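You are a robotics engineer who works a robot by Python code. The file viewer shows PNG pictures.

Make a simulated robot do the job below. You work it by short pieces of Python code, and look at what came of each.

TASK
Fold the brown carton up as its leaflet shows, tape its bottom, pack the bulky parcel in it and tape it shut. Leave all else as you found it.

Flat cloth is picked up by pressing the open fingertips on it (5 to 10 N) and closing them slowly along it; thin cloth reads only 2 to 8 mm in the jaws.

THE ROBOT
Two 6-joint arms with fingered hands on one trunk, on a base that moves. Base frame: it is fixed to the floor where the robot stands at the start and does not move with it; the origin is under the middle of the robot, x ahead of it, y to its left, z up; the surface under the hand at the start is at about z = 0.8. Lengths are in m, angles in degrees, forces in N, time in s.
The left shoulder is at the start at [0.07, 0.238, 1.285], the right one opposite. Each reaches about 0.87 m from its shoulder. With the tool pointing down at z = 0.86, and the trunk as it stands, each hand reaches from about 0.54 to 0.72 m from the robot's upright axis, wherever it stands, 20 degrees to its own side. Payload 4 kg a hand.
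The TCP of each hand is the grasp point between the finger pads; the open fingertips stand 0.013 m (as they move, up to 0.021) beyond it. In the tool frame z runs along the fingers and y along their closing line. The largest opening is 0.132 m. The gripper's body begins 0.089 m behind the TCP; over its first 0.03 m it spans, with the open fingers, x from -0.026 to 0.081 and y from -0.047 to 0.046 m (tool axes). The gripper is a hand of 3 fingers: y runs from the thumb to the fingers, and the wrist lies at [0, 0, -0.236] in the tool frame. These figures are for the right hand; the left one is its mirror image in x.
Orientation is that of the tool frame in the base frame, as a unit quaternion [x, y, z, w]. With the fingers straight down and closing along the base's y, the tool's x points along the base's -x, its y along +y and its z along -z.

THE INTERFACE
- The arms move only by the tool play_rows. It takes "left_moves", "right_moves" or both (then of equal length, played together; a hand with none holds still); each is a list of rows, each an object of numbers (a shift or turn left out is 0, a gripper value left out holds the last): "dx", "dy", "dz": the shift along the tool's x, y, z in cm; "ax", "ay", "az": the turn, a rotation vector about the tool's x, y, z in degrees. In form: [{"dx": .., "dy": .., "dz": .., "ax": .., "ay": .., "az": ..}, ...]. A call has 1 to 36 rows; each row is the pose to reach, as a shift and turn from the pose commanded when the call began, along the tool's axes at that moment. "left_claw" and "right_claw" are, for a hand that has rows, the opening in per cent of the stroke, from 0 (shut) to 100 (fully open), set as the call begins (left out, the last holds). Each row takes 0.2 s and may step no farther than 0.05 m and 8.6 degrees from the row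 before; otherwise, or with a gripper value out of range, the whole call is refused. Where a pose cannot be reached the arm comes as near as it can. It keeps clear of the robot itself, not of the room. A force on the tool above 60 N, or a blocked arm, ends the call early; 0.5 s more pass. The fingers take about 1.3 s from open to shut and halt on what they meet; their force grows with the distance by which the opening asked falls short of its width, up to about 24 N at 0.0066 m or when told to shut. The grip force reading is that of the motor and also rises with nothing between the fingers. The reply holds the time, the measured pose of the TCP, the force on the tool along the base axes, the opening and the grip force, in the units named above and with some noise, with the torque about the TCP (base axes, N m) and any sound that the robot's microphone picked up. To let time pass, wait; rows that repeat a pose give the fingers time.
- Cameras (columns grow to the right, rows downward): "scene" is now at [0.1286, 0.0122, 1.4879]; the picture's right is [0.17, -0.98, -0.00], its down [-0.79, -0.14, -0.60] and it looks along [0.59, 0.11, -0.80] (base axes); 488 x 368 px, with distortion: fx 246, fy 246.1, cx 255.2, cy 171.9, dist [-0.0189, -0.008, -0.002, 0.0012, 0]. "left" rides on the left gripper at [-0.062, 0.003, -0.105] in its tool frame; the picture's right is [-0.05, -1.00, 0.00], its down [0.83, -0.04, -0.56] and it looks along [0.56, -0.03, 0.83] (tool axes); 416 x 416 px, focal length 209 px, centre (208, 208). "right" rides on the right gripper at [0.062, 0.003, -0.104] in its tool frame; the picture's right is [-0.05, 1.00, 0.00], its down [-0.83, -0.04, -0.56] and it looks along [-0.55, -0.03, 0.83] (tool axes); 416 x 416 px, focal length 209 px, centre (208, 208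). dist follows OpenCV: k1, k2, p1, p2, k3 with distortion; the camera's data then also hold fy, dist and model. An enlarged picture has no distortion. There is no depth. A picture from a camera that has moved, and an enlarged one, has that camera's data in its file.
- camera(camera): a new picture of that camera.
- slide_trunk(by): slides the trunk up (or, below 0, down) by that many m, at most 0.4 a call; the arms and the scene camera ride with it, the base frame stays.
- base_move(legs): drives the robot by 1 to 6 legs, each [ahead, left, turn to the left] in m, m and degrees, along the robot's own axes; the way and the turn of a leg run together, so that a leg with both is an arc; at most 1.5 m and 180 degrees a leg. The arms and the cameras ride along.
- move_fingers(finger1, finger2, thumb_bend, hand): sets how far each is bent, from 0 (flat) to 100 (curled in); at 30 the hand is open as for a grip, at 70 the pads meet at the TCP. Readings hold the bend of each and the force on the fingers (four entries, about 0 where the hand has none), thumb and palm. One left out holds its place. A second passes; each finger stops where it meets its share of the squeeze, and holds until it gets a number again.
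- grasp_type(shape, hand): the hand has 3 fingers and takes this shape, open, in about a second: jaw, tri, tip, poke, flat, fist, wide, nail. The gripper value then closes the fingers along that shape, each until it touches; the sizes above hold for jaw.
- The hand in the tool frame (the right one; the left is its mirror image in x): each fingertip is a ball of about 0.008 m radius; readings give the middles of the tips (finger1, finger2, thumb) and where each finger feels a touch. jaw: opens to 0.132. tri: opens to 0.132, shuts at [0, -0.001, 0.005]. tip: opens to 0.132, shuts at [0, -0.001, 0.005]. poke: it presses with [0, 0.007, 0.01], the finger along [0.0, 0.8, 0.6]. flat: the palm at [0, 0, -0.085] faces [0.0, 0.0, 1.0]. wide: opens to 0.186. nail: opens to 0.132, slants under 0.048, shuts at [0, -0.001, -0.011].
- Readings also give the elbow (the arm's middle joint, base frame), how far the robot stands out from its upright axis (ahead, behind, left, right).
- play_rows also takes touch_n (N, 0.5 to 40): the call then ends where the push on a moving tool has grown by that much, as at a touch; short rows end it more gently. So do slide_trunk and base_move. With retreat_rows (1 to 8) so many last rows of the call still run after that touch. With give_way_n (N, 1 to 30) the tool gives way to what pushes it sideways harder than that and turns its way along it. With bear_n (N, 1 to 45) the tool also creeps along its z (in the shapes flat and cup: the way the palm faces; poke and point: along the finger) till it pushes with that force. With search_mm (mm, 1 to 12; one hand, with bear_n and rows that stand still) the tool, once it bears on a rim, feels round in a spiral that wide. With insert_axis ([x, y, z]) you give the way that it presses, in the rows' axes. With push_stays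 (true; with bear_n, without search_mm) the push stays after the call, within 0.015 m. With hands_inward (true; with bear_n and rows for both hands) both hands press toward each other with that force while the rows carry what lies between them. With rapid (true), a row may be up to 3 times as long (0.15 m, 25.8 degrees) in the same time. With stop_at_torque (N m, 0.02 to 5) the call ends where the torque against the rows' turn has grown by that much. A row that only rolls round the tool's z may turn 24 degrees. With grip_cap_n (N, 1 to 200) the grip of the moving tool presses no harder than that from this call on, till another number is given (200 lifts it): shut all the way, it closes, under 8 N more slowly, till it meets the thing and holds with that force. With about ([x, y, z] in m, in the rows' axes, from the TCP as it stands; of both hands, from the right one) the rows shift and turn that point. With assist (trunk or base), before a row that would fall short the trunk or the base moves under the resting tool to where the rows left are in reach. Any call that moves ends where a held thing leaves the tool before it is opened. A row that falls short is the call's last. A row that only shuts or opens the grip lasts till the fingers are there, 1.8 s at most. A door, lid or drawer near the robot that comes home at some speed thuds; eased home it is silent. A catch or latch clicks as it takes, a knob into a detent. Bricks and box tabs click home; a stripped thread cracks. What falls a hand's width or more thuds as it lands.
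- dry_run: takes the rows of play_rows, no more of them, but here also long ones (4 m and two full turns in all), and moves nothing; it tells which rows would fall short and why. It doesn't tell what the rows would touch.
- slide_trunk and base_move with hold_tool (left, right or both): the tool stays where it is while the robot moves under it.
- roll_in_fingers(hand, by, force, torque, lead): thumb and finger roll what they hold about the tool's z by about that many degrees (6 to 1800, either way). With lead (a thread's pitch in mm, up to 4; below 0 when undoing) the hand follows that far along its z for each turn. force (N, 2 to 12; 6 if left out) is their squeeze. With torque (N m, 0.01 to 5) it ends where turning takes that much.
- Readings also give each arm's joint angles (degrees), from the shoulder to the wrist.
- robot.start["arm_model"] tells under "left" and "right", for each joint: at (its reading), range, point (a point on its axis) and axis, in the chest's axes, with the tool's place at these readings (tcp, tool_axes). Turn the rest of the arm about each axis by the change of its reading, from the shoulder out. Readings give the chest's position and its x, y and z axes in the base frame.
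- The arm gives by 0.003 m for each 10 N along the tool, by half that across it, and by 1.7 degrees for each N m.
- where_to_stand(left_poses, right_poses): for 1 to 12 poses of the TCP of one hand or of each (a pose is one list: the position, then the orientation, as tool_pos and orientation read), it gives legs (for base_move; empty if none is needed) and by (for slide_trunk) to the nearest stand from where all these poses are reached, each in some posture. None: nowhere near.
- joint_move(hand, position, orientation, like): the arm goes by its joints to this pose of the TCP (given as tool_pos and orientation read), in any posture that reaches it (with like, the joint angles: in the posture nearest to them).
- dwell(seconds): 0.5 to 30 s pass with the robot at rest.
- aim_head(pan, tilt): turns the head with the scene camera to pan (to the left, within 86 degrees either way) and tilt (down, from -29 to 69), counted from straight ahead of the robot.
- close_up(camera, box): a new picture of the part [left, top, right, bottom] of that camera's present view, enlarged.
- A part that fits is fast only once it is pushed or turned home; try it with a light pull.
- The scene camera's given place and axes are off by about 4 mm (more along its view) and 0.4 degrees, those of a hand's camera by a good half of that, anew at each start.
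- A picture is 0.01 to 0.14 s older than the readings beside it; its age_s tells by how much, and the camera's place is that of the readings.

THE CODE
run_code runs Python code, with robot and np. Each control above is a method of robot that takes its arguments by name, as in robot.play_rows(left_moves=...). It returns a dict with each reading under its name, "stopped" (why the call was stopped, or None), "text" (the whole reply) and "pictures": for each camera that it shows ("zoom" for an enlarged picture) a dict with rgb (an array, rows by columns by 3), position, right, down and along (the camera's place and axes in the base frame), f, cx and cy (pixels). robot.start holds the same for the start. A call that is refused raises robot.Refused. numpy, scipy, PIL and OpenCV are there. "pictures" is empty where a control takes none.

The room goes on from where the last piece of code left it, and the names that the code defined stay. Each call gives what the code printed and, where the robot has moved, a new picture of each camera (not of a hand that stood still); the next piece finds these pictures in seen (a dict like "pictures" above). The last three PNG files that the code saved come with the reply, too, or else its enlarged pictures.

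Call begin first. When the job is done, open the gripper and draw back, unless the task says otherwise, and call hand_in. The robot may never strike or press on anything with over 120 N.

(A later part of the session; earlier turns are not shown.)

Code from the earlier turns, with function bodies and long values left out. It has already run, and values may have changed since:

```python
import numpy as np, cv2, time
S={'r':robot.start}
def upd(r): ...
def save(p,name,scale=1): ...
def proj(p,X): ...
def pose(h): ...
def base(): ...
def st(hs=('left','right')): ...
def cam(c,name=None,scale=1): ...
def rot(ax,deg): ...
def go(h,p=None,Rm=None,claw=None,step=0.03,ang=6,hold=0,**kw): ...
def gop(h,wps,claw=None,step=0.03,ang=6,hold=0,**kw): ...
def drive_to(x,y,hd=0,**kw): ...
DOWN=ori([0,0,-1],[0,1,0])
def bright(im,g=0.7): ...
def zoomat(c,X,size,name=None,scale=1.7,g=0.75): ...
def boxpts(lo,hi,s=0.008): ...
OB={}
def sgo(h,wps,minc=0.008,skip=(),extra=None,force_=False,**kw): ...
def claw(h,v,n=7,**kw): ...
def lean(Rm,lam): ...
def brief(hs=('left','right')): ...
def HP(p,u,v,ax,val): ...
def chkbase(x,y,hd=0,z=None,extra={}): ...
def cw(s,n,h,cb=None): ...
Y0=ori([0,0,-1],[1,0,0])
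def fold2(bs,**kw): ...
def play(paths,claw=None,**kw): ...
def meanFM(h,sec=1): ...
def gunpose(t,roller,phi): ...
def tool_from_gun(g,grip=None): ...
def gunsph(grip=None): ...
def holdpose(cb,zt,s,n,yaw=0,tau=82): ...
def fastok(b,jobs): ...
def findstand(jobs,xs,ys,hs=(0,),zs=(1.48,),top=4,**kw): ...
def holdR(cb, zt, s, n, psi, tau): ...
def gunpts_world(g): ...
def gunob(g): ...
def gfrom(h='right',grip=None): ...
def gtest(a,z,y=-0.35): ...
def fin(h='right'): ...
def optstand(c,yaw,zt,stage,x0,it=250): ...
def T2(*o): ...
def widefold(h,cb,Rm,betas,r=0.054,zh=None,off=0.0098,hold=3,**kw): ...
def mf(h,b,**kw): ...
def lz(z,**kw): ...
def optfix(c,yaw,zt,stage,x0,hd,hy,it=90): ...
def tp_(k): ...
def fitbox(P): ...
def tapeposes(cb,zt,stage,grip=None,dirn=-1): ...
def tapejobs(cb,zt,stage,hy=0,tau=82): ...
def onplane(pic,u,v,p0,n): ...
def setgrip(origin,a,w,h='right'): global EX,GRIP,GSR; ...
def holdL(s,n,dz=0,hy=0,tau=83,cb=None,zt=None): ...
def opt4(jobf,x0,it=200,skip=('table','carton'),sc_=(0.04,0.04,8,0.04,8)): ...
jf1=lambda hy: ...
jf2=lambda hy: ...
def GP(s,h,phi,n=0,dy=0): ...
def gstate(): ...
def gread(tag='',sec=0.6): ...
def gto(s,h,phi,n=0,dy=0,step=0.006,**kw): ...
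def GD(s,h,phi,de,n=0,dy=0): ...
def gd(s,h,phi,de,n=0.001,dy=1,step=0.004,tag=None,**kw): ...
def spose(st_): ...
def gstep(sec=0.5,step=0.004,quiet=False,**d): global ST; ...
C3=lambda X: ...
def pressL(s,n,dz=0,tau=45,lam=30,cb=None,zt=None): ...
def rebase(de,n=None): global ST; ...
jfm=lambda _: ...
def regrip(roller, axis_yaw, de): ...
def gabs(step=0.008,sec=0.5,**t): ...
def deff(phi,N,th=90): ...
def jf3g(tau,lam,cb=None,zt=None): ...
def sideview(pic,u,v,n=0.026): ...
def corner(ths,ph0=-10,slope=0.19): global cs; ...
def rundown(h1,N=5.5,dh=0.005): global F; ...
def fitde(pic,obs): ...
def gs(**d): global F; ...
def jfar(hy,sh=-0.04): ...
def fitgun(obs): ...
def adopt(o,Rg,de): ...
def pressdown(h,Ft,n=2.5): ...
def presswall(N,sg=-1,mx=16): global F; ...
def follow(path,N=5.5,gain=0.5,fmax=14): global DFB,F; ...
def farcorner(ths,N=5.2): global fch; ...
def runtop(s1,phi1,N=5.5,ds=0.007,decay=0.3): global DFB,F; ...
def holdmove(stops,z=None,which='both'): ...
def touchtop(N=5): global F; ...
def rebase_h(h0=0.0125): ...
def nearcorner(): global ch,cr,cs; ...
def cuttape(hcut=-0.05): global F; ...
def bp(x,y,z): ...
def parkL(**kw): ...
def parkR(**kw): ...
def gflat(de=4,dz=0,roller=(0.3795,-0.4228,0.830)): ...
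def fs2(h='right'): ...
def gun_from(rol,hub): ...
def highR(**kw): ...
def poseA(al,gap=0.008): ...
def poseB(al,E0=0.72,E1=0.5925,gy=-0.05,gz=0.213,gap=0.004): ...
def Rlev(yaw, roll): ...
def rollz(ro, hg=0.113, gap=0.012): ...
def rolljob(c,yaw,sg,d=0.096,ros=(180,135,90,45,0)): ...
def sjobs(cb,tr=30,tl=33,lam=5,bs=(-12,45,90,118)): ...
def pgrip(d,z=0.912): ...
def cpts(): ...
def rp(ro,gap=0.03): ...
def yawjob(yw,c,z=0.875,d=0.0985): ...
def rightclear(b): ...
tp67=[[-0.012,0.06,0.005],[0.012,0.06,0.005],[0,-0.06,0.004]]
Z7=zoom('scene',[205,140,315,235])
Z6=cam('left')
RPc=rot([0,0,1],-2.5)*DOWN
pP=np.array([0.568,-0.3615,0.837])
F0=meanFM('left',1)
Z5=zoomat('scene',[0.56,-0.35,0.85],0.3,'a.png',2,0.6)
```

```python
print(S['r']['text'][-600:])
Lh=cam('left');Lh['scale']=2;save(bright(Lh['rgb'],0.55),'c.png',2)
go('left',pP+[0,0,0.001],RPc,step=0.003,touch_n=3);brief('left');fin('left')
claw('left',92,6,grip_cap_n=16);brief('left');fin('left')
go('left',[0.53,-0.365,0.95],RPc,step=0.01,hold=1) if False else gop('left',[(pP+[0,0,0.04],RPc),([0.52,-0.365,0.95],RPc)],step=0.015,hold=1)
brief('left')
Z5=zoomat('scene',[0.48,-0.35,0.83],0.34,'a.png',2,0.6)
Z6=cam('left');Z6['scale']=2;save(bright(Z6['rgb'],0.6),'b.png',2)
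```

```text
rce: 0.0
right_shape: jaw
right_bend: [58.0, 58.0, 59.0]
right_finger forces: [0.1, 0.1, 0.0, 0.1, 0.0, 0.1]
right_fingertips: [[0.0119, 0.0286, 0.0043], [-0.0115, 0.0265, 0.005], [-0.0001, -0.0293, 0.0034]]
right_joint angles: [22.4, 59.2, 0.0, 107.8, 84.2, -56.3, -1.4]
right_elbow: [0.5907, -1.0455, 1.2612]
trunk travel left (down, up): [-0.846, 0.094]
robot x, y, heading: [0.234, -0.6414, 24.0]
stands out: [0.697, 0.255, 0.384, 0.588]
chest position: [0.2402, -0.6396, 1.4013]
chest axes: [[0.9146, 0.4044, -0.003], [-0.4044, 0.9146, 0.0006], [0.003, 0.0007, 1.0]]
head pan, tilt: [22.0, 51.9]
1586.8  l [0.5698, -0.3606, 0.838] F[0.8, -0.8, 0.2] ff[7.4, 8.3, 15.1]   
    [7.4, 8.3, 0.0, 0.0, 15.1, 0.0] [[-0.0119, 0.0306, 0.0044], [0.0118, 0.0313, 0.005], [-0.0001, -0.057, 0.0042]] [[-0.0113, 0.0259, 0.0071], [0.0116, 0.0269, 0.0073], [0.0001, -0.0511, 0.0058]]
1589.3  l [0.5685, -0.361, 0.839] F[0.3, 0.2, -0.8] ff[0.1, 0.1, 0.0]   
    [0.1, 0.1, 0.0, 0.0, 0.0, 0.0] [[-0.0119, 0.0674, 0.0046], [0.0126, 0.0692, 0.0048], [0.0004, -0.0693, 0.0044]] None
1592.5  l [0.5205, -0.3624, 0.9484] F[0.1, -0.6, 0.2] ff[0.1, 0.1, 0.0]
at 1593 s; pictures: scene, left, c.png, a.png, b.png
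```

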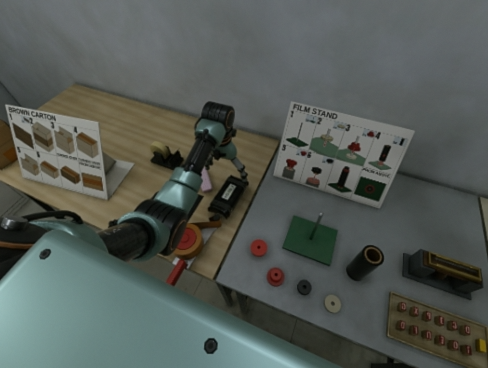

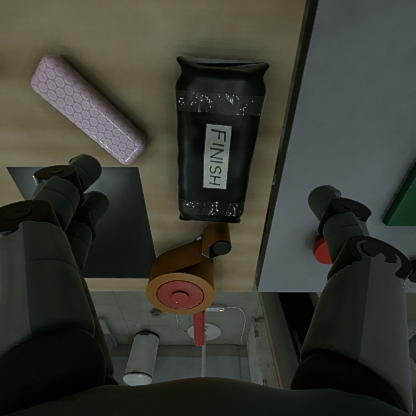

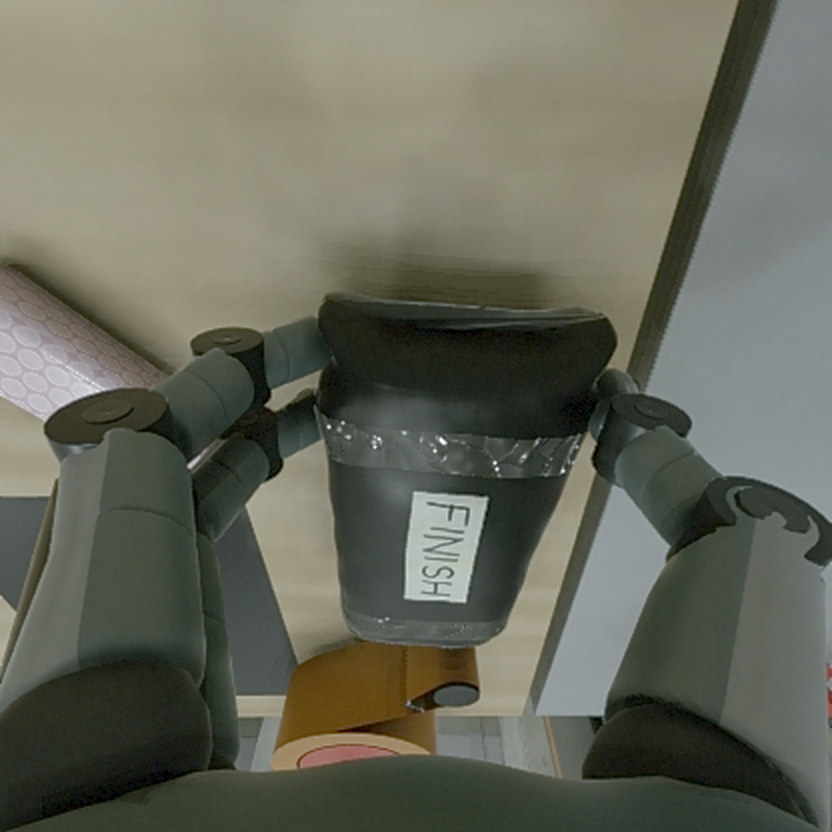

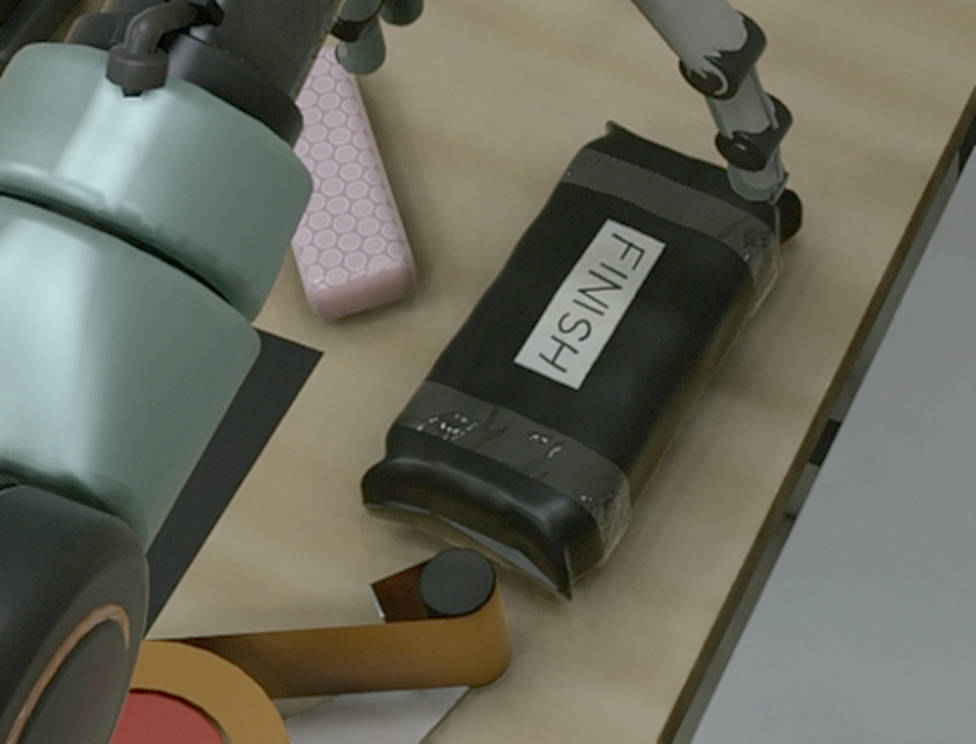

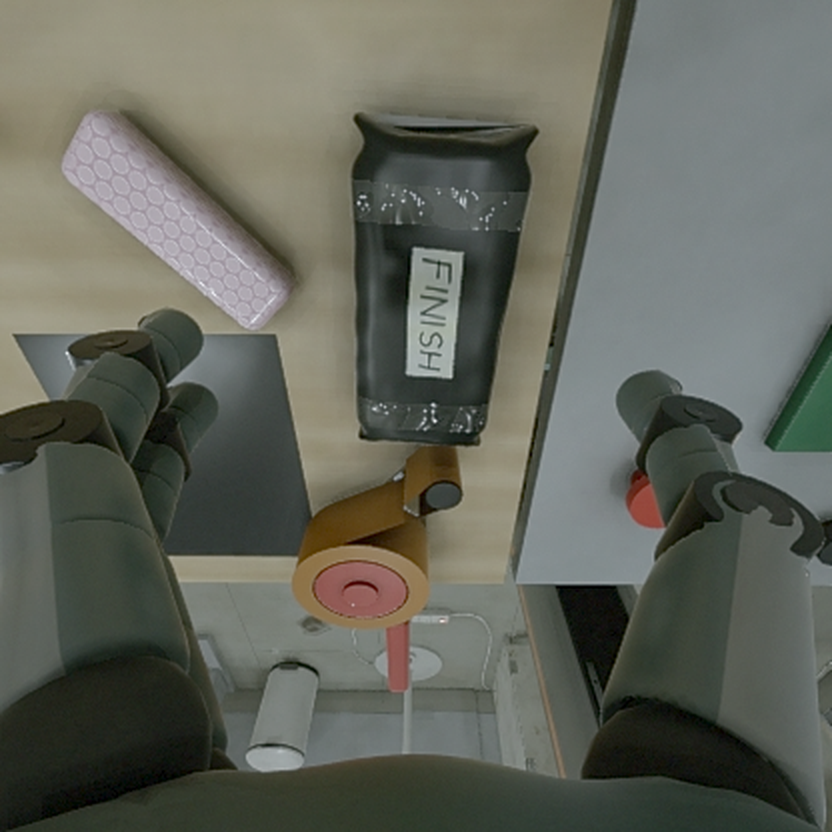

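```python
for nm,a,b_ in (('lab fl',(608,219),(411,248)),('lab fr',(665,243),(464,252)),('lab nl',(513,361),(406,375)),('lab nr',(579,390),(453,379)),('ear fl',(611,122),(356,114)),('ear nr',(570,598),(479,444)),('roller',(458,582),(443,495))):
    print(nm,T2((Z5,*a),(Z6,*b_)))
z=0.828
Ls=np.array([HP(Z6,u,v,2,z)[:2] for u,v in ((352,180),(356,260),(357,340),(357,410))]);Rs_=np.array([HP(Z6,u,v,2,z)[:2] for u,v in ((531,180),(516,260),(499,340),(487,415))])
Es=np.array([HP(Z6,u,v,2,z)[:2] for u,v in ((356,114),(540,128),(360,436),(479,444))])
print(Ls,Rs_,Es,Es.mean(0))
```

```text
lab fl (array([ 0.5407, -0.3631,  0.8499]), [0.0017, 0.0017])
lab fr (array([ 0.539 , -0.3868,  0.8501]), [0.001, 0.001])
lab nl (array([ 0.4754, -0.3601,  0.8512]), [0.001, 0.001])
lab nr (array([ 0.4734, -0.3857,  0.8513]), [0.0011, 0.0011])
ear fl (array([ 0.5908, -0.3391,  0.8335]), [0.0013, 0.0013])
ear nr (array([ 0.4124, -0.4092,  0.829 ]), [0.002, 0.002])
roller (array([ 0.3924, -0.3837,  0.8574]), [0.0011, 0.0011])
[[ 0.5653 -0.3336]
 [ 0.5292 -0.333 ]
 [ 0.485  -0.3305]
 [ 0.437  -0.3272]] [[ 0.5661 -0.4173]
 [ 0.5301 -0.4155]
 [ 0.4858 -0.412 ]
 [ 0.4341 -0.4105]] [[ 0.5904 -0.3372]
 [ 0.5862 -0.4181]
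 [ 0.4164 -0.3278]
 [ 0.4106 -0.4076]] [ 0.5009   -0.372675]
at 1593 s; pictures: none, as the robot has not moved
```

```python
RPc=rot([0,0,1],-2.8)*DOWN;pP=np.array([0.501,-0.3728,0.832])
go('left',pP+[0,0,0.05],RPc,claw=84,step=0.02,hold=1);brief('left');print(S['r']['left_finger_gap'])
La=cam('left')
go('left',pP,RPc,step=0.005,touch_n=2.5);brief('left');fin('left')
Lb=cam('left')
claw('left',70,4,grip_cap_n=5);brief('left');fin('left');print(S['r']['left_finger_gap'])
Lc=cam('left')
save(np.hstack([bright(x['rgb'],0.55) for x in (La,Lb,Lc)]),'a.png',1.3)
```

```text
1594.0  l [0.4999, -0.3758, 0.8823] F[0.1, 0.3, -0.4] ff[0.0, 0.0, 0.1]   
0.1091
1596.6  l [0.5019, -0.3738, 0.8341] F[-0.1, -0.3, 0.4] ff[0.0, 0.0, 0.1]   
    [0.0, 0.0, 0.1, 0.1, 0.1, 0.0] [[-0.0117, 0.0626, 0.0051], [0.0119, 0.0638, 0.0051], [0.0001, -0.0644, 0.004]] None
1598.4  l [0.5017, -0.3739, 0.8342] F[0.1, 0.4, -0.2] ff[0.1, 0.0, 0.0]   
    [0.1, 0.0, 0.1, 0.0, 0.0, 0.0] [[-0.012, 0.0543, 0.0049], [0.0123, 0.0542, 0.0046], [-0.0002, -0.0545, 0.0039]] None
0.0921
at 1598 s; pictures: scene, left, a.png
```

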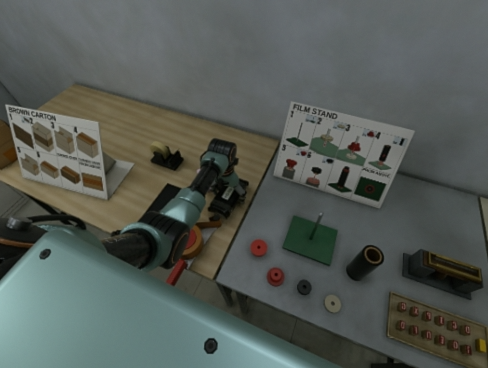

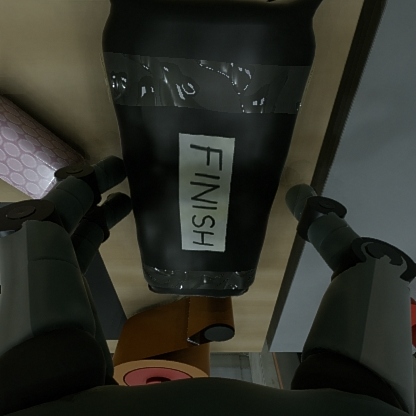

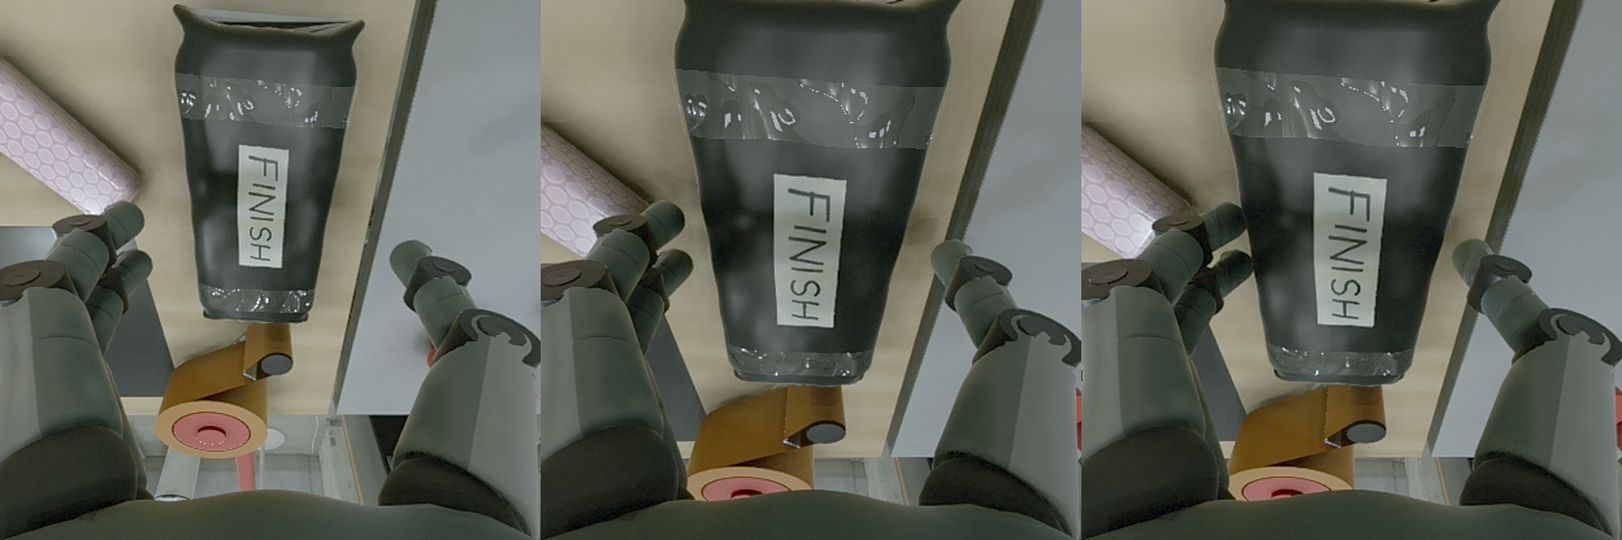

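```python
go('left',pP+[0,0.001,0],RPc,step=0.002);brief('left')
claw('left',62,4,grip_cap_n=5);brief('left');fin('left');print(S['r']['left_finger_gap'])
La=cam('left')
claw('left',57,4,grip_cap_n=5);brief('left');fin('left');print(S['r']['left_finger_gap'])
Lb=cam('left')
save(np.hstack([bright(x['rgb'],0.55) for x in (Lc,La,Lb)]),'a.png',1.3)
```

```text
1599.3  l [0.5003, -0.3709, 0.8302] F[0.3, -0.7, 0.6] ff[0.1, 0.0, 0.0]   
1600.8  l [0.5006, -0.3707, 0.8304] F[0.7, -0.2, -0.1] ff[0.1, 0.0, 0.0]   
    [0.1, 0.0, 0.1, 0.0, 0.0, 0.1] [[-0.0122, 0.0486, 0.0053], [0.0125, 0.0493, 0.0053], [-0.0003, -0.0494, 0.0039]] None
0.0812
1602.2  l [0.5006, -0.3707, 0.8304] F[0.5, -0.3, 0.1] ff[1.9, 2.0, 3.3]   
    [1.9, 2.0, 0.0, 0.1, 3.3, 0.1] [[-0.0123, 0.0469, 0.0053], [0.0116, 0.0469, 0.005], [0.0, -0.0472, 0.004]] [[-0.0119, 0.0408, 0.0055], [0.0107, 0.0409, 0.0059], [0.0006, -0.0408, 0.0078]]
0.078
at 1602 s; pictures: scene, left, a.png
```

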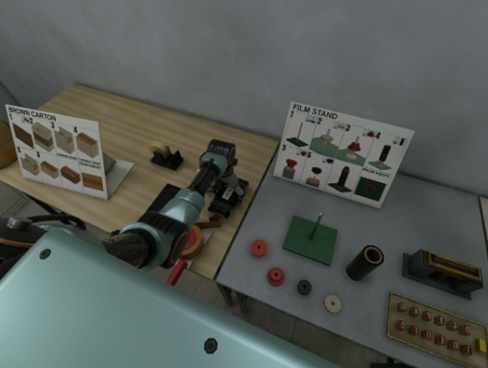

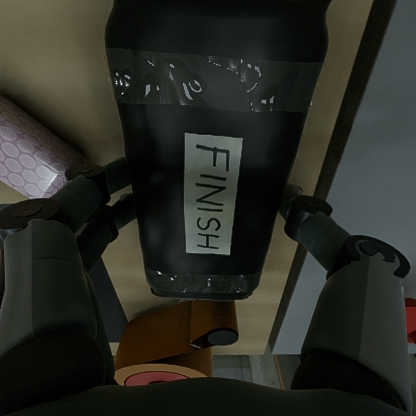

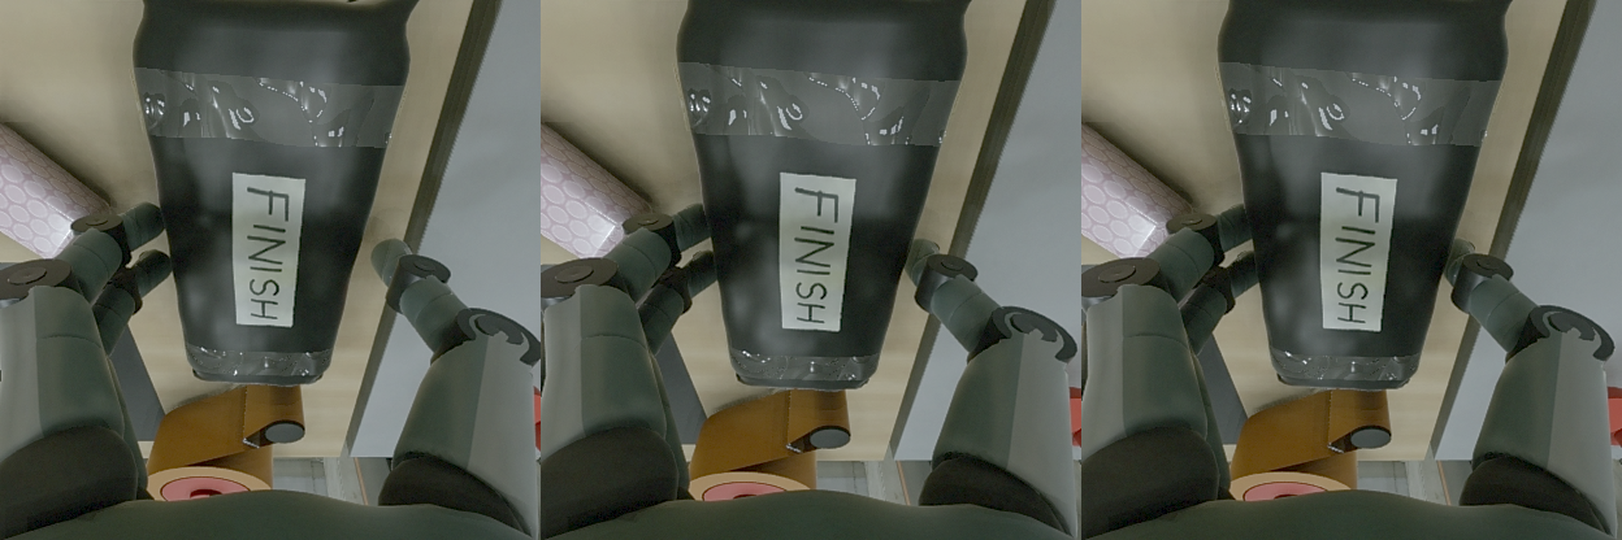

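```python
claw('left',52,4,grip_cap_n=11);brief('left');fin('left');print(S['r']['left_finger_gap'])
La=cam('left')
go('left',pP+[0.002,0.001,0.02],RPc,step=0.004,hold=1);brief('left');print(meanFM('left',1));fin('left')
Lb=cam('left')
print(meanFM('left',2));Lc=cam('left')
save(np.hstack([bright(x['rgb'],0.55) for x in (La,Lb,Lc)]),'a.png',1.3)
```

```text
1603.2  l [0.5007, -0.3706, 0.8306] F[-0.6, 0.5, 0.9] ff[5.0, 5.1, 9.1]   
    [5.0, 5.1, 0.1, 0.0, 9.1, 0.1] [[-0.0132, 0.0462, 0.0054], [0.012, 0.0459, 0.005], [0.0, -0.0472, 0.004]] [[-0.0116, 0.041, 0.0056], [0.011, 0.0404, 0.0069], [-0.0015, -0.041, 0.006]]
0.0761
1605.5  l [0.5023, -0.3714, 0.8533] F[0.6, -0.1, -0.7] ff[0.0, 0.0, 0.1]  stopped in row 7 (left hand): the held thing left the tool; the comman ['stopped in row 7 (left hand): the held thing left the tool; the commanded pose is now the measured one']
(array([-0.25, -0.11,  0.11]), array([-0.005,  0.013,  0.02 ]))
    [0.0, 0.0, 0.0, 0.0, 0.0, 0.0] [[-0.0121, 0.0421, 0.0052], [0.0118, 0.0426, 0.005], [-0.0002, -0.043, 0.0037]] None
(array([ 0.  ,  0.03, -0.02]), array([-0.013, -0.005,  0.   ]))
at 1608 s; pictures: scene, left, a.png
```

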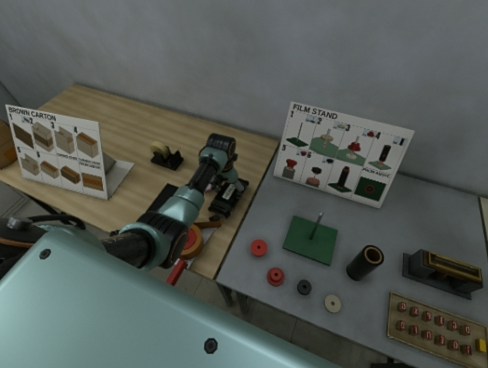

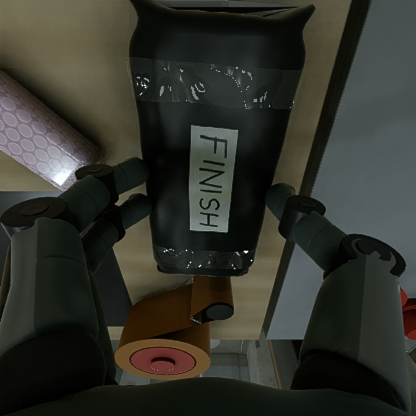

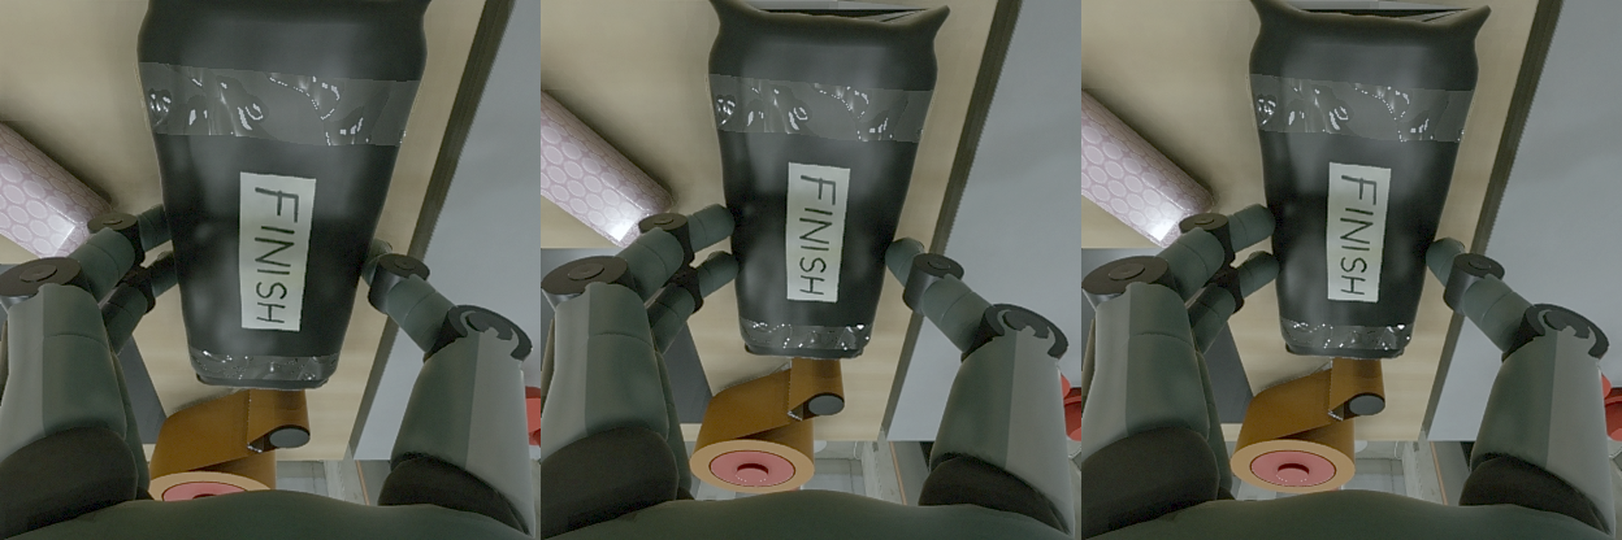

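```python
claw('left',78,4,grip_cap_n=5)
pP=np.array([0.501,-0.3718,0.820])
go('left',pP,RPc,step=0.003,touch_n=2.5,hold=1);brief('left')
for v in (64,59,56):
    claw('left',v,4,grip_cap_n=5);brief('left');fin('left');print(S['r']['left_finger_gap'])
La=cam('left');save(bright(La['rgb'],0.55),'a.png',1.6)
```

```text
1613.0  l [0.5023, -0.3704, 0.8197] F[0.4, 0.2, -0.5] ff[0.0, 0.1, 0.0]   
1614.8  l [0.5023, -0.3704, 0.8199] F[0.3, -0.3, -0.4] ff[0.0, 0.0, 0.1]   
    [0.0, 0.0, 0.0, 0.0, 0.1, 0.0] [[-0.012, 0.0505, 0.005], [0.0118, 0.0505, 0.0043], [-0.0004, -0.0514, 0.0033]] None
0.0842
1616.0  l [0.5023, -0.3707, 0.8199] F[-0.7, -1.3, 0.3] ff[0.0, 0.0, 0.6]   
    [0.0, 0.0, 0.1, 0.1, 0.6, 0.1] [[-0.012, 0.0458, 0.005], [0.0122, 0.0471, 0.0044], [0.0002, -0.0484, 0.0049]] [None, None, [-0.0006, -0.0411, -0.0042]]
0.0777
1617.3  l [0.5023, -0.3705, 0.8198] F[-0.0, 0.2, 0.2] ff[0.9, 0.8, 2.0]   
    [0.9, 0.8, 0.1, 0.0, 2.0, 0.0] [[-0.0111, 0.0445, 0.0051], [0.0115, 0.0453, 0.0051], [0.0004, -0.0464, 0.0037]] [[-0.0106, 0.0377, 0.0024], [0.012, 0.0378, 0.0038], [-0.0004, -0.0411, -0.0037]]
0.0745
at 1617 s; pictures: scene, left, a.png
```

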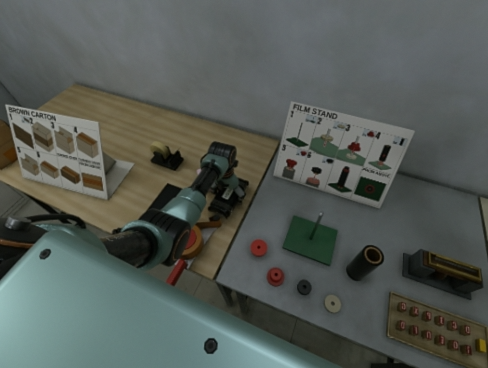

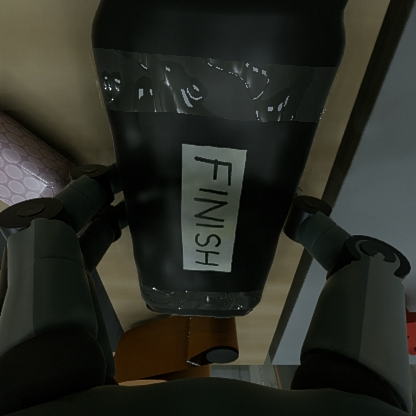

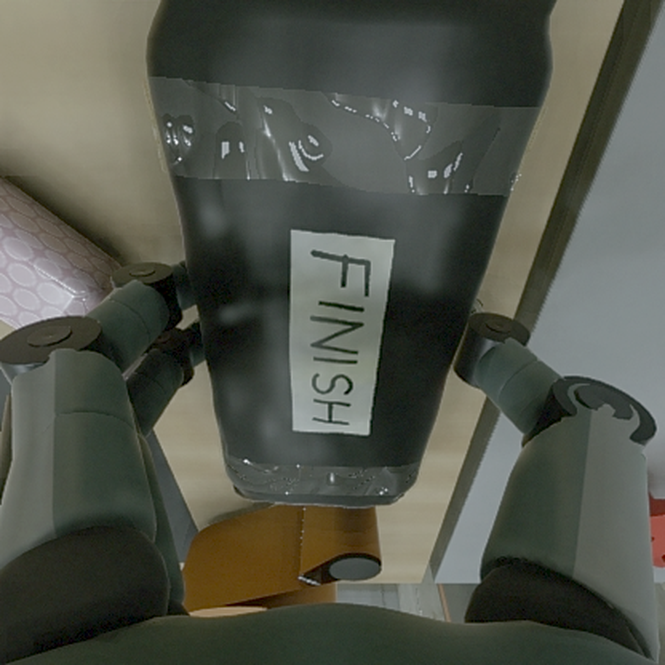

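```python
claw('left',52,4,grip_cap_n=10);brief('left');fin('left')
claw('left',45,4,grip_cap_n=14);brief('left');fin('left')
La=cam('left')
go('left',pP+[0.002,0.001,0.012],RPc,step=0.002,hold=1);brief('left');print(meanFM('left',1));fin('left')
Lb=cam('left')
print(meanFM('left',2));fin('left');Lc=cam('left')
save(np.hstack([bright(x['rgb'],0.55) for x in (La,Lb,Lc)]),'a.png',1.3)
```

```text
1618.5  l [0.5022, -0.3703, 0.8195] F[0.4, -0.7, 0.3] ff[5.2, 5.3, 10.4]   
    [5.2, 5.3, 0.0, 0.0, 10.4, 0.1] [[-0.0122, 0.0441, 0.0057], [0.0123, 0.0447, 0.0053], [-0.0005, -0.0455, 0.0048]] [[-0.0108, 0.0379, 0.0031], [0.0129, 0.0389, 0.0037], [-0.0001, -0.0398, -0.0045]]
1619.5  l [0.5023, -0.3705, 0.8193] F[0.8, -0.8, -0.5] ff[7.0, 6.7, 14.1]   
    [7.0, 6.7, 0.1, 0.0, 14.1, 0.0] [[-0.0122, 0.0441, 0.0057], [0.0123, 0.0447, 0.0053], [0.0006, -0.0432, 0.0037]] [[-0.0115, 0.039, 0.0031], [0.0125, 0.0395, 0.0037], [-0.0004, -0.0398, -0.0058]]
1621.2  l [0.5017, -0.3723, 0.8319] F[-1.3, 0.3, -2.9] ff[7.4, 7.1, 14.1]   
(array([-0.11, -0.2 , -2.73]), array([-0.019,  0.03 , -0.02 ]))
    [7.5, 7.1, 0.0, 0.0, 14.1, 0.0] [[-0.0122, 0.0441, 0.0057], [0.0123, 0.0447, 0.0053], [0.0006, -0.0432, 0.0037]] [[-0.0105, 0.0398, 0.0028], [0.0118, 0.0389, 0.0029], [-0.0004, -0.04, -0.0049]]
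(array([ 0.  , -0.09, -2.85]), array([-0.001,  0.022,  0.04 ]))
    [7.4, 7.1, 0.1, 0.0, 14.1, 0.0] [[-0.0122, 0.0441, 0.0057], [0.0123, 0.0447, 0.0053], [0.0006, -0.0432, 0.0037]] [[-0.0113, 0.0387, 0.0022], [0.012, 0.0387, 0.0023], [0.0007, -0.0389, -0.0044]]
at 1624 s; pictures: scene, left, a.png
```

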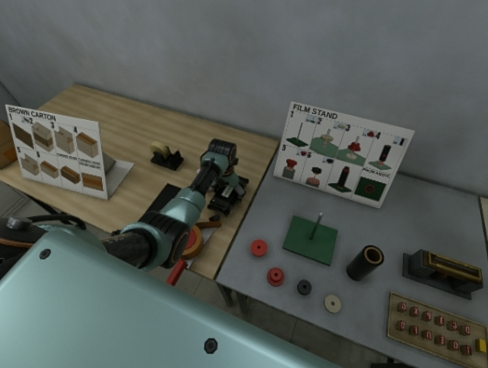

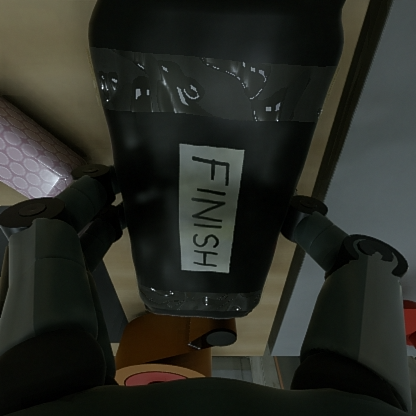

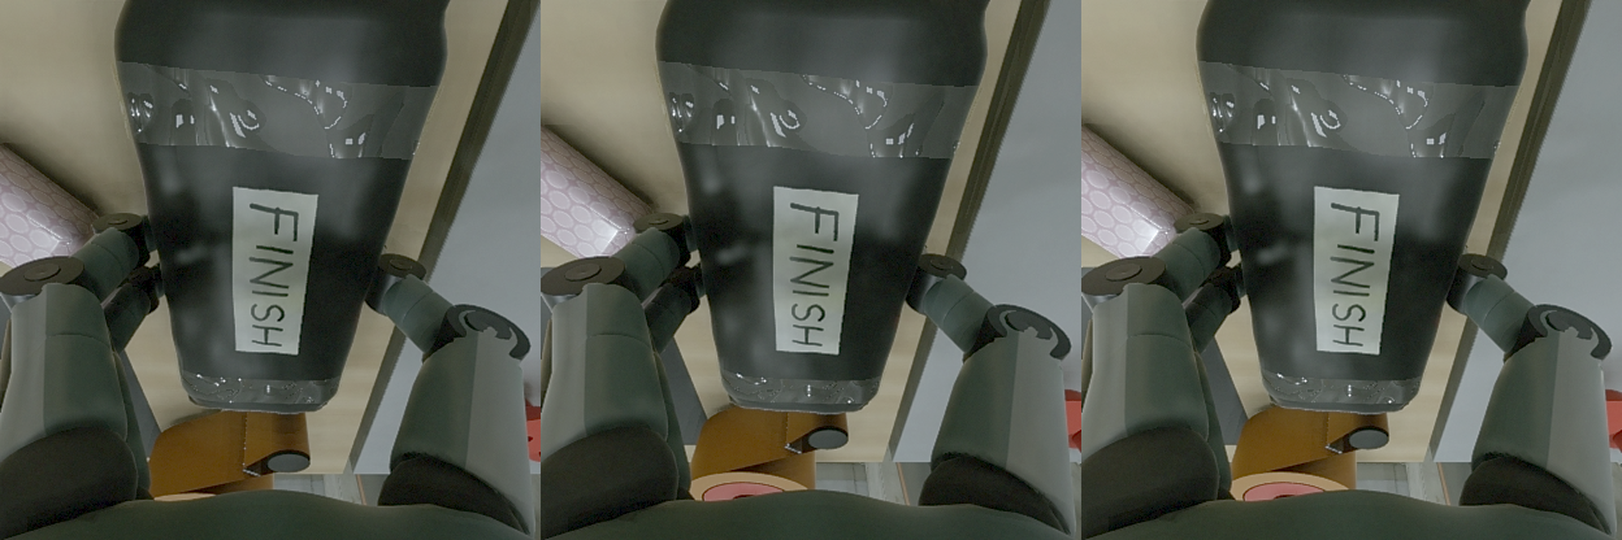

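```python
OBp=OB.pop('parcel')
PEX=boxpts((-0.089,-0.041,-0.03),(0.089,0.041,0.02),0.02);PEX=np.c_[PEX,np.full(len(PEX),0.003)];PEX2=PEX.copy();PEX2[:,2]=-0.01-PEX[:,2];PEX=np.vstack([PEX,PEX2])
go('left',[0.51,-0.371,0.90],RPc,step=0.008);brief('left')
RPk=rot([0,0,1],-3.5)*Y0
sgo('left',[([0.52,-0.36,0.96],RPc),([0.52,-0.36,0.97],RPk)],extra=PEX,step=0.012,ang=5);st('left');fin('left')
jobs=[('left',[(np.array([0.32,0.7135,z]),RPk) for z in (1.03,0.93,0.826)],[30,10,0,60,10,-90,0],tp67,None)]
out=findstand(jobs,(-0.28,-0.24,-0.2),(0.3,0.36,0.42),(0,),(1.40,1.44,1.48),top=5,skip=('table','carton'))
```

```text
1626.5  l [0.5123, -0.3701, 0.8994] F[-0.3, -0.2, -3.0] ff[7.3, 7.1, 14.1]   
t 1632.0 stopped None base [-0.042, -0.681, 0.4] chest z 1.4013
  left [0.518, -0.3603, 0.9713] x [0.06, 1.0, 0.0] y [1.0, -0.06, 0.0] z [0.0, 0.0, -1.0] F [-0.3, 0.7, -3.1] M [0.01, -0.03, 0.02] gap 0.0707 gf 13.9 ff [7.4, 7.2, 0.1, 0.1, 14.0, 0.0] J [28.8, 11.4, 0.0, 79.0, 10.6, -107.5, -5.9]
    [7.4, 7.2, 0.1, 0.1, 14.0, 0.0] [[-0.0122, 0.0441, 0.0057], [0.0123, 0.0447, 0.0053], [0.0006, -0.0432, 0.0037]] [[-0.0106, 0.0395, 0.0036], [0.0111, 0.0391, 0.0035], [-0.0007, -0.0402, -0.0048]]
9.3 [-0.2, 0.36, 0.0, 1.48] [[[22, 17, 0, 83, 17, -106, -6], [31, 11, 0, 32, 10, -64, -14]]]
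7.0 [-0.2, 0.42, 0.0, 1.48] [[[22, 9, 0, 86, 8, -108, -4], [28, 5, 0, 39, 5, -67, -8]]]
6.7 [-0.2, 0.3, 0.0, 1.44] [[[25, 27, 0, 83, 25, -108, -7], [29, 18, 0, 41, 16, -72, -17]]]
4.4 [-0.24, 0.42, 0.0, 1.44] [[[31, 8, 0, 80, 7, -111, -5], [35, 5, 0, 35, 5, -70, -8]]]
3.8 [-0.24, 0.3, 0.0, 1.4] [[[35, 24, 0, 75, 21, -111, -10], [37, 17, 0, 36, 14, -75, -18]]]
at 1632 s; pictures: scene, left
```

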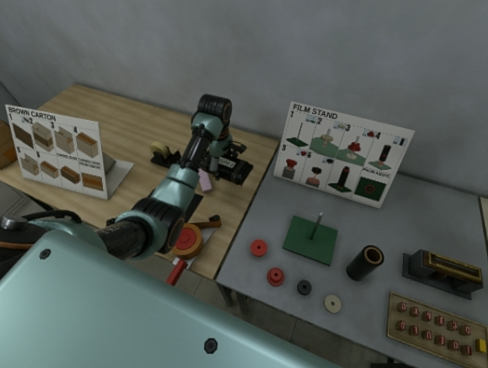

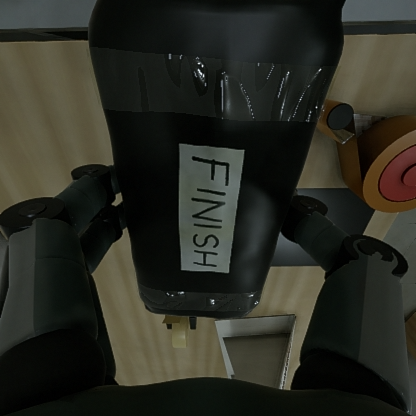

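```python
upd(robot.slide_trunk(by=1.48-S['r']['chest position'][2]));brief('left')
print(chkbase(-0.32,-0.68,0,extra={'left':PEX}))
drive_to(-0.32,-0.68,0);brief('left')
c=chkbase(-0.32,0.375,0,extra={'left':PEX});print(c)
assert not c
drive_to(-0.32,0.375,0);st('left');fin('left')
print(chkbase(-0.21,0.375,0,extra={'left':PEX}))
```

```text
1633.5  l [0.5185, -0.3605, 1.0491] F[0.8, -0.2, -2.4] ff[7.3, 7.1, 14.1]   
{}
1636.0  l [0.2389, -0.3583, 1.0502] F[-0.6, -0.3, -2.6] ff[7.4, 7.1, 13.9]   
{}
t 1641.7 stopped None base [-0.321, 0.404, 0.6] chest z 1.4776
  left [0.237, 0.7225, 1.0496] x [0.05, 1.0, 0.0] y [1.0, -0.05, 0.01] z [0.01, 0.0, -1.0] F [0.4, -0.1, -2.9] M [0.02, 0.04, 0.02] gap 0.0706 gf 14.1 ff [7.3, 7.1, 0.1, 0.1, 14.0, 0.1] J [28.6, 11.5, 0.0, 79.5, 10.7, -107.9, -5.7]
    [7.3, 7.1, 0.1, 0.1, 14.0, 0.1] [[-0.0122, 0.0441, 0.0057], [0.0123, 0.0447, 0.0053], [0.0006, -0.0432, 0.0037]] [[-0.0106, 0.0393, 0.0022], [0.0122, 0.039, 0.0027], [-0.0004, -0.0402, -0.0052]]
{}
at 1642 s; pictures: scene, right, left
```

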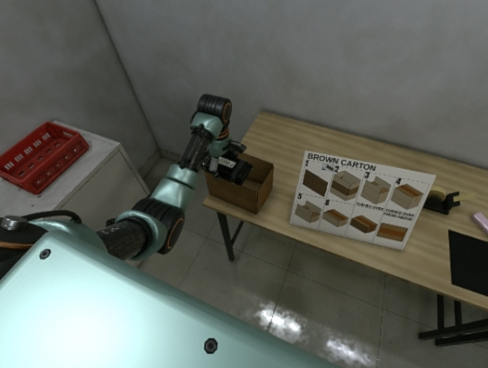

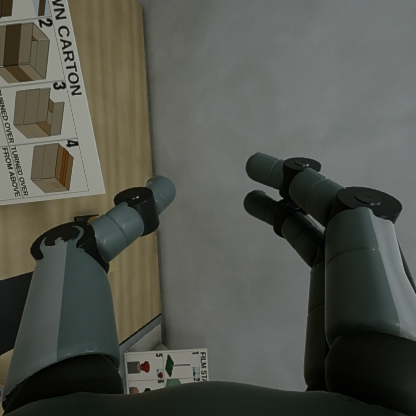

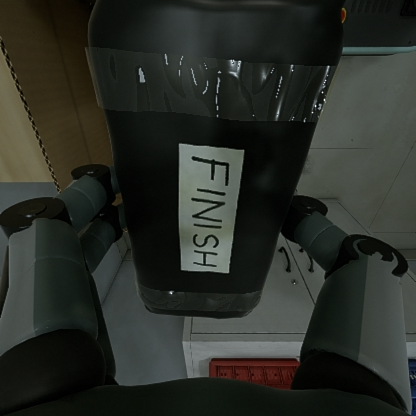

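```python
drive_to(-0.205,0.37,0);brief('left');print(base())
sgo('left',[([0.3202,0.7135,1.0],RPk)],extra=PEX,step=0.01,hold=2,minc=0.005);st('left')
upd(robot.aim_head(pan=33,tilt=52))
Z=zoomat('scene',[0.32,0.7135,0.93],0.4,'a.png',2,0.65)
L=cam('left');L['scale']=2;save(bright(L['rgb'],0.5),'b.png',2)
for s,n in ((-1,1),(-1,-1),(1,-1),(1,1)):
    print(s,n,(proj(Z,cw(s*0.1065,n*0.072,0.07))*2).round(),(proj(L,cw(s*0.1065,n*0.072,0.07))*2).round())
```

```text
1643.9  l [0.3524, 0.6865, 1.0507] F[0.2, 0.5, -3.1] ff[7.3, 7.1, 14.0]   
[-0.20262828  0.36298076  0.        ]
near {'carton': 0.013}
t 1645.7 stopped None base [-0.203, 0.363, 0.0] chest z 1.4758
  left [0.3239, 0.7116, 0.9975] x [0.06, 1.0, -0.0] y [1.0, -0.06, 0.0] z [0.0, -0.0, -1.0] F [-0.1, 0.0, -2.6] M [-0.0, -0.01, 0.0] gap 0.0702 gf 13.4 ff [7.3, 7.1, 0.1, 0.0, 13.9, 0.0] J [20.9, 15.6, 0.0, 80.5, 14.9, -101.3, -6.1]
-1 1 [[599. 600.]] [[778. -67.]]
-1 -1 [[814. 338.]] [[ 122. -120.]]
1 -1 [[396.  97.]] [[266. 542.]]
1 1 [[167. 317.]] [[553. 553.]]
at 1647 s; pictures: scene, right, left, a.png, b.png
```

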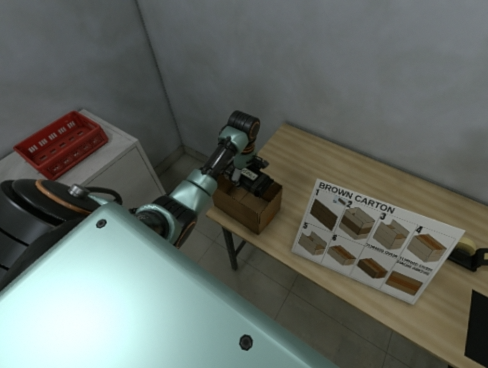

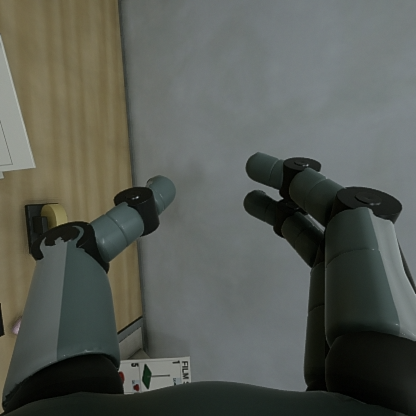

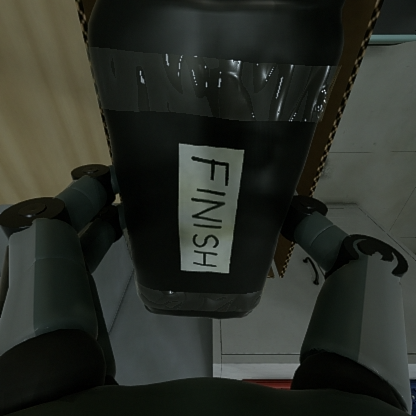

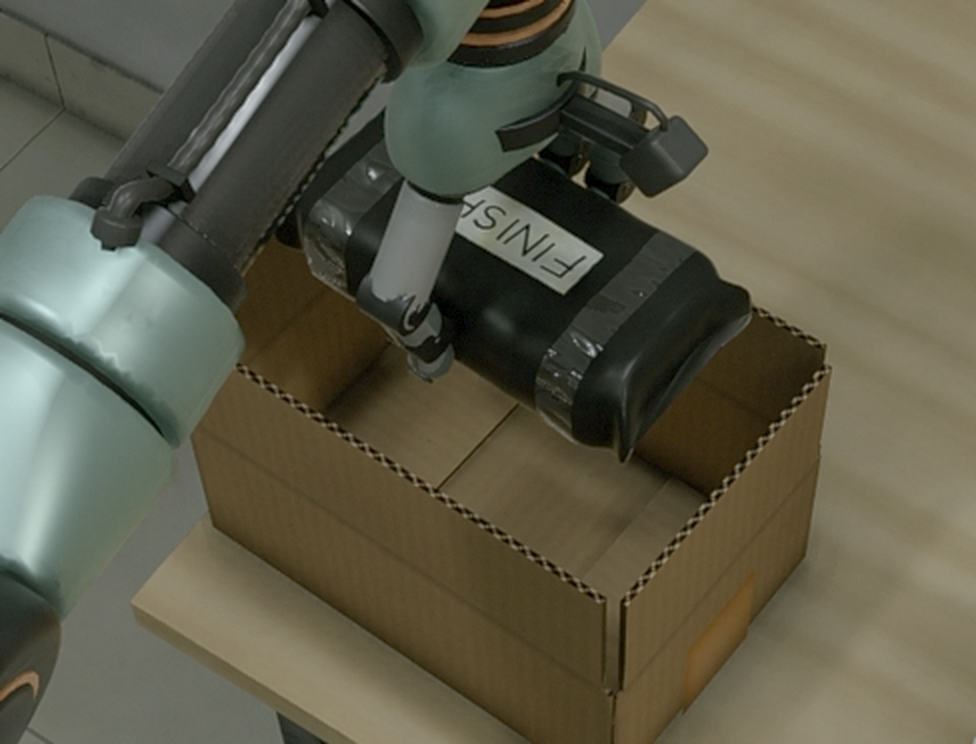

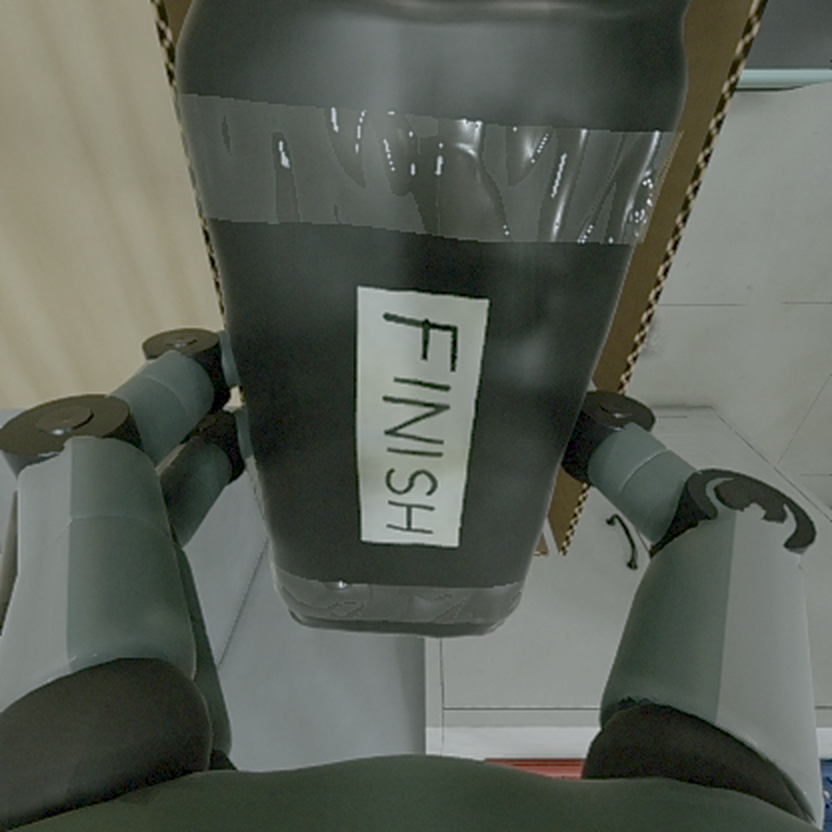

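```python
p,Rm=pose('left')
for u,v in ((158,5),(200,220),(222,320),(760,5),(690,210),(624,390),(562,553)):
    print(Rm.inv().apply(HP(L,u,v,2,0.964)-p).round(4))
print('scene',[Rm.inv().apply(HP(Z,u,v,2,0.964)-p).round(4).tolist() for u,v in ((604,600),(824,348),(240,367),(755,308))])
```

```text
[-0.0854  0.0657  0.0334]
[-0.0382  0.0667  0.0334]
[-0.0066  0.0665  0.0334]
[-0.0928 -0.078   0.033 ]
[-0.0486 -0.0798  0.033 ]
[ 0.0133 -0.0803  0.033 ]
[ 0.1086 -0.0803  0.0329]
scene [[-0.1058, -0.0752, 0.033], [-0.1105, 0.0658, 0.0334], [0.0687, -0.0768, 0.033], [-0.0779, 0.0659, 0.0334]]
at 1647 s; pictures: none, as the robot has not moved
```

```python
pK=np.array([0.319,0.713])
go('left',[*pK,0.99],RPk,step=0.003,hold=2);brief('left')
go('left',[*pK,0.95],RPk,step=0.004,touch_n=2);brief('left')
go('left',[*pK,0.925],RPk,step=0.004,touch_n=2);brief('left')
Z=zoomat('scene',[0.32,0.7135,0.92],0.4,'a.png',2,0.65)
L=cam('left');L['scale']=2;save(bright(L['rgb'],0.5),'b.png',2)
```

```text
1647.9  l [0.3186, 0.7148, 0.9909] F[0.1, -0.1, -3.1] ff[7.4, 7.1, 13.9]   
1650.5  l [0.3192, 0.7112, 0.9514] F[0.0, 0.1, -3.2] ff[7.3, 6.9, 13.9]   
1652.3  l [0.3195, 0.7137, 0.9246] F[-0.4, 0.3, -2.5] ff[7.3, 7.0, 13.7]
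at 1652 s; pictures: scene, left, a.png, b.png
```

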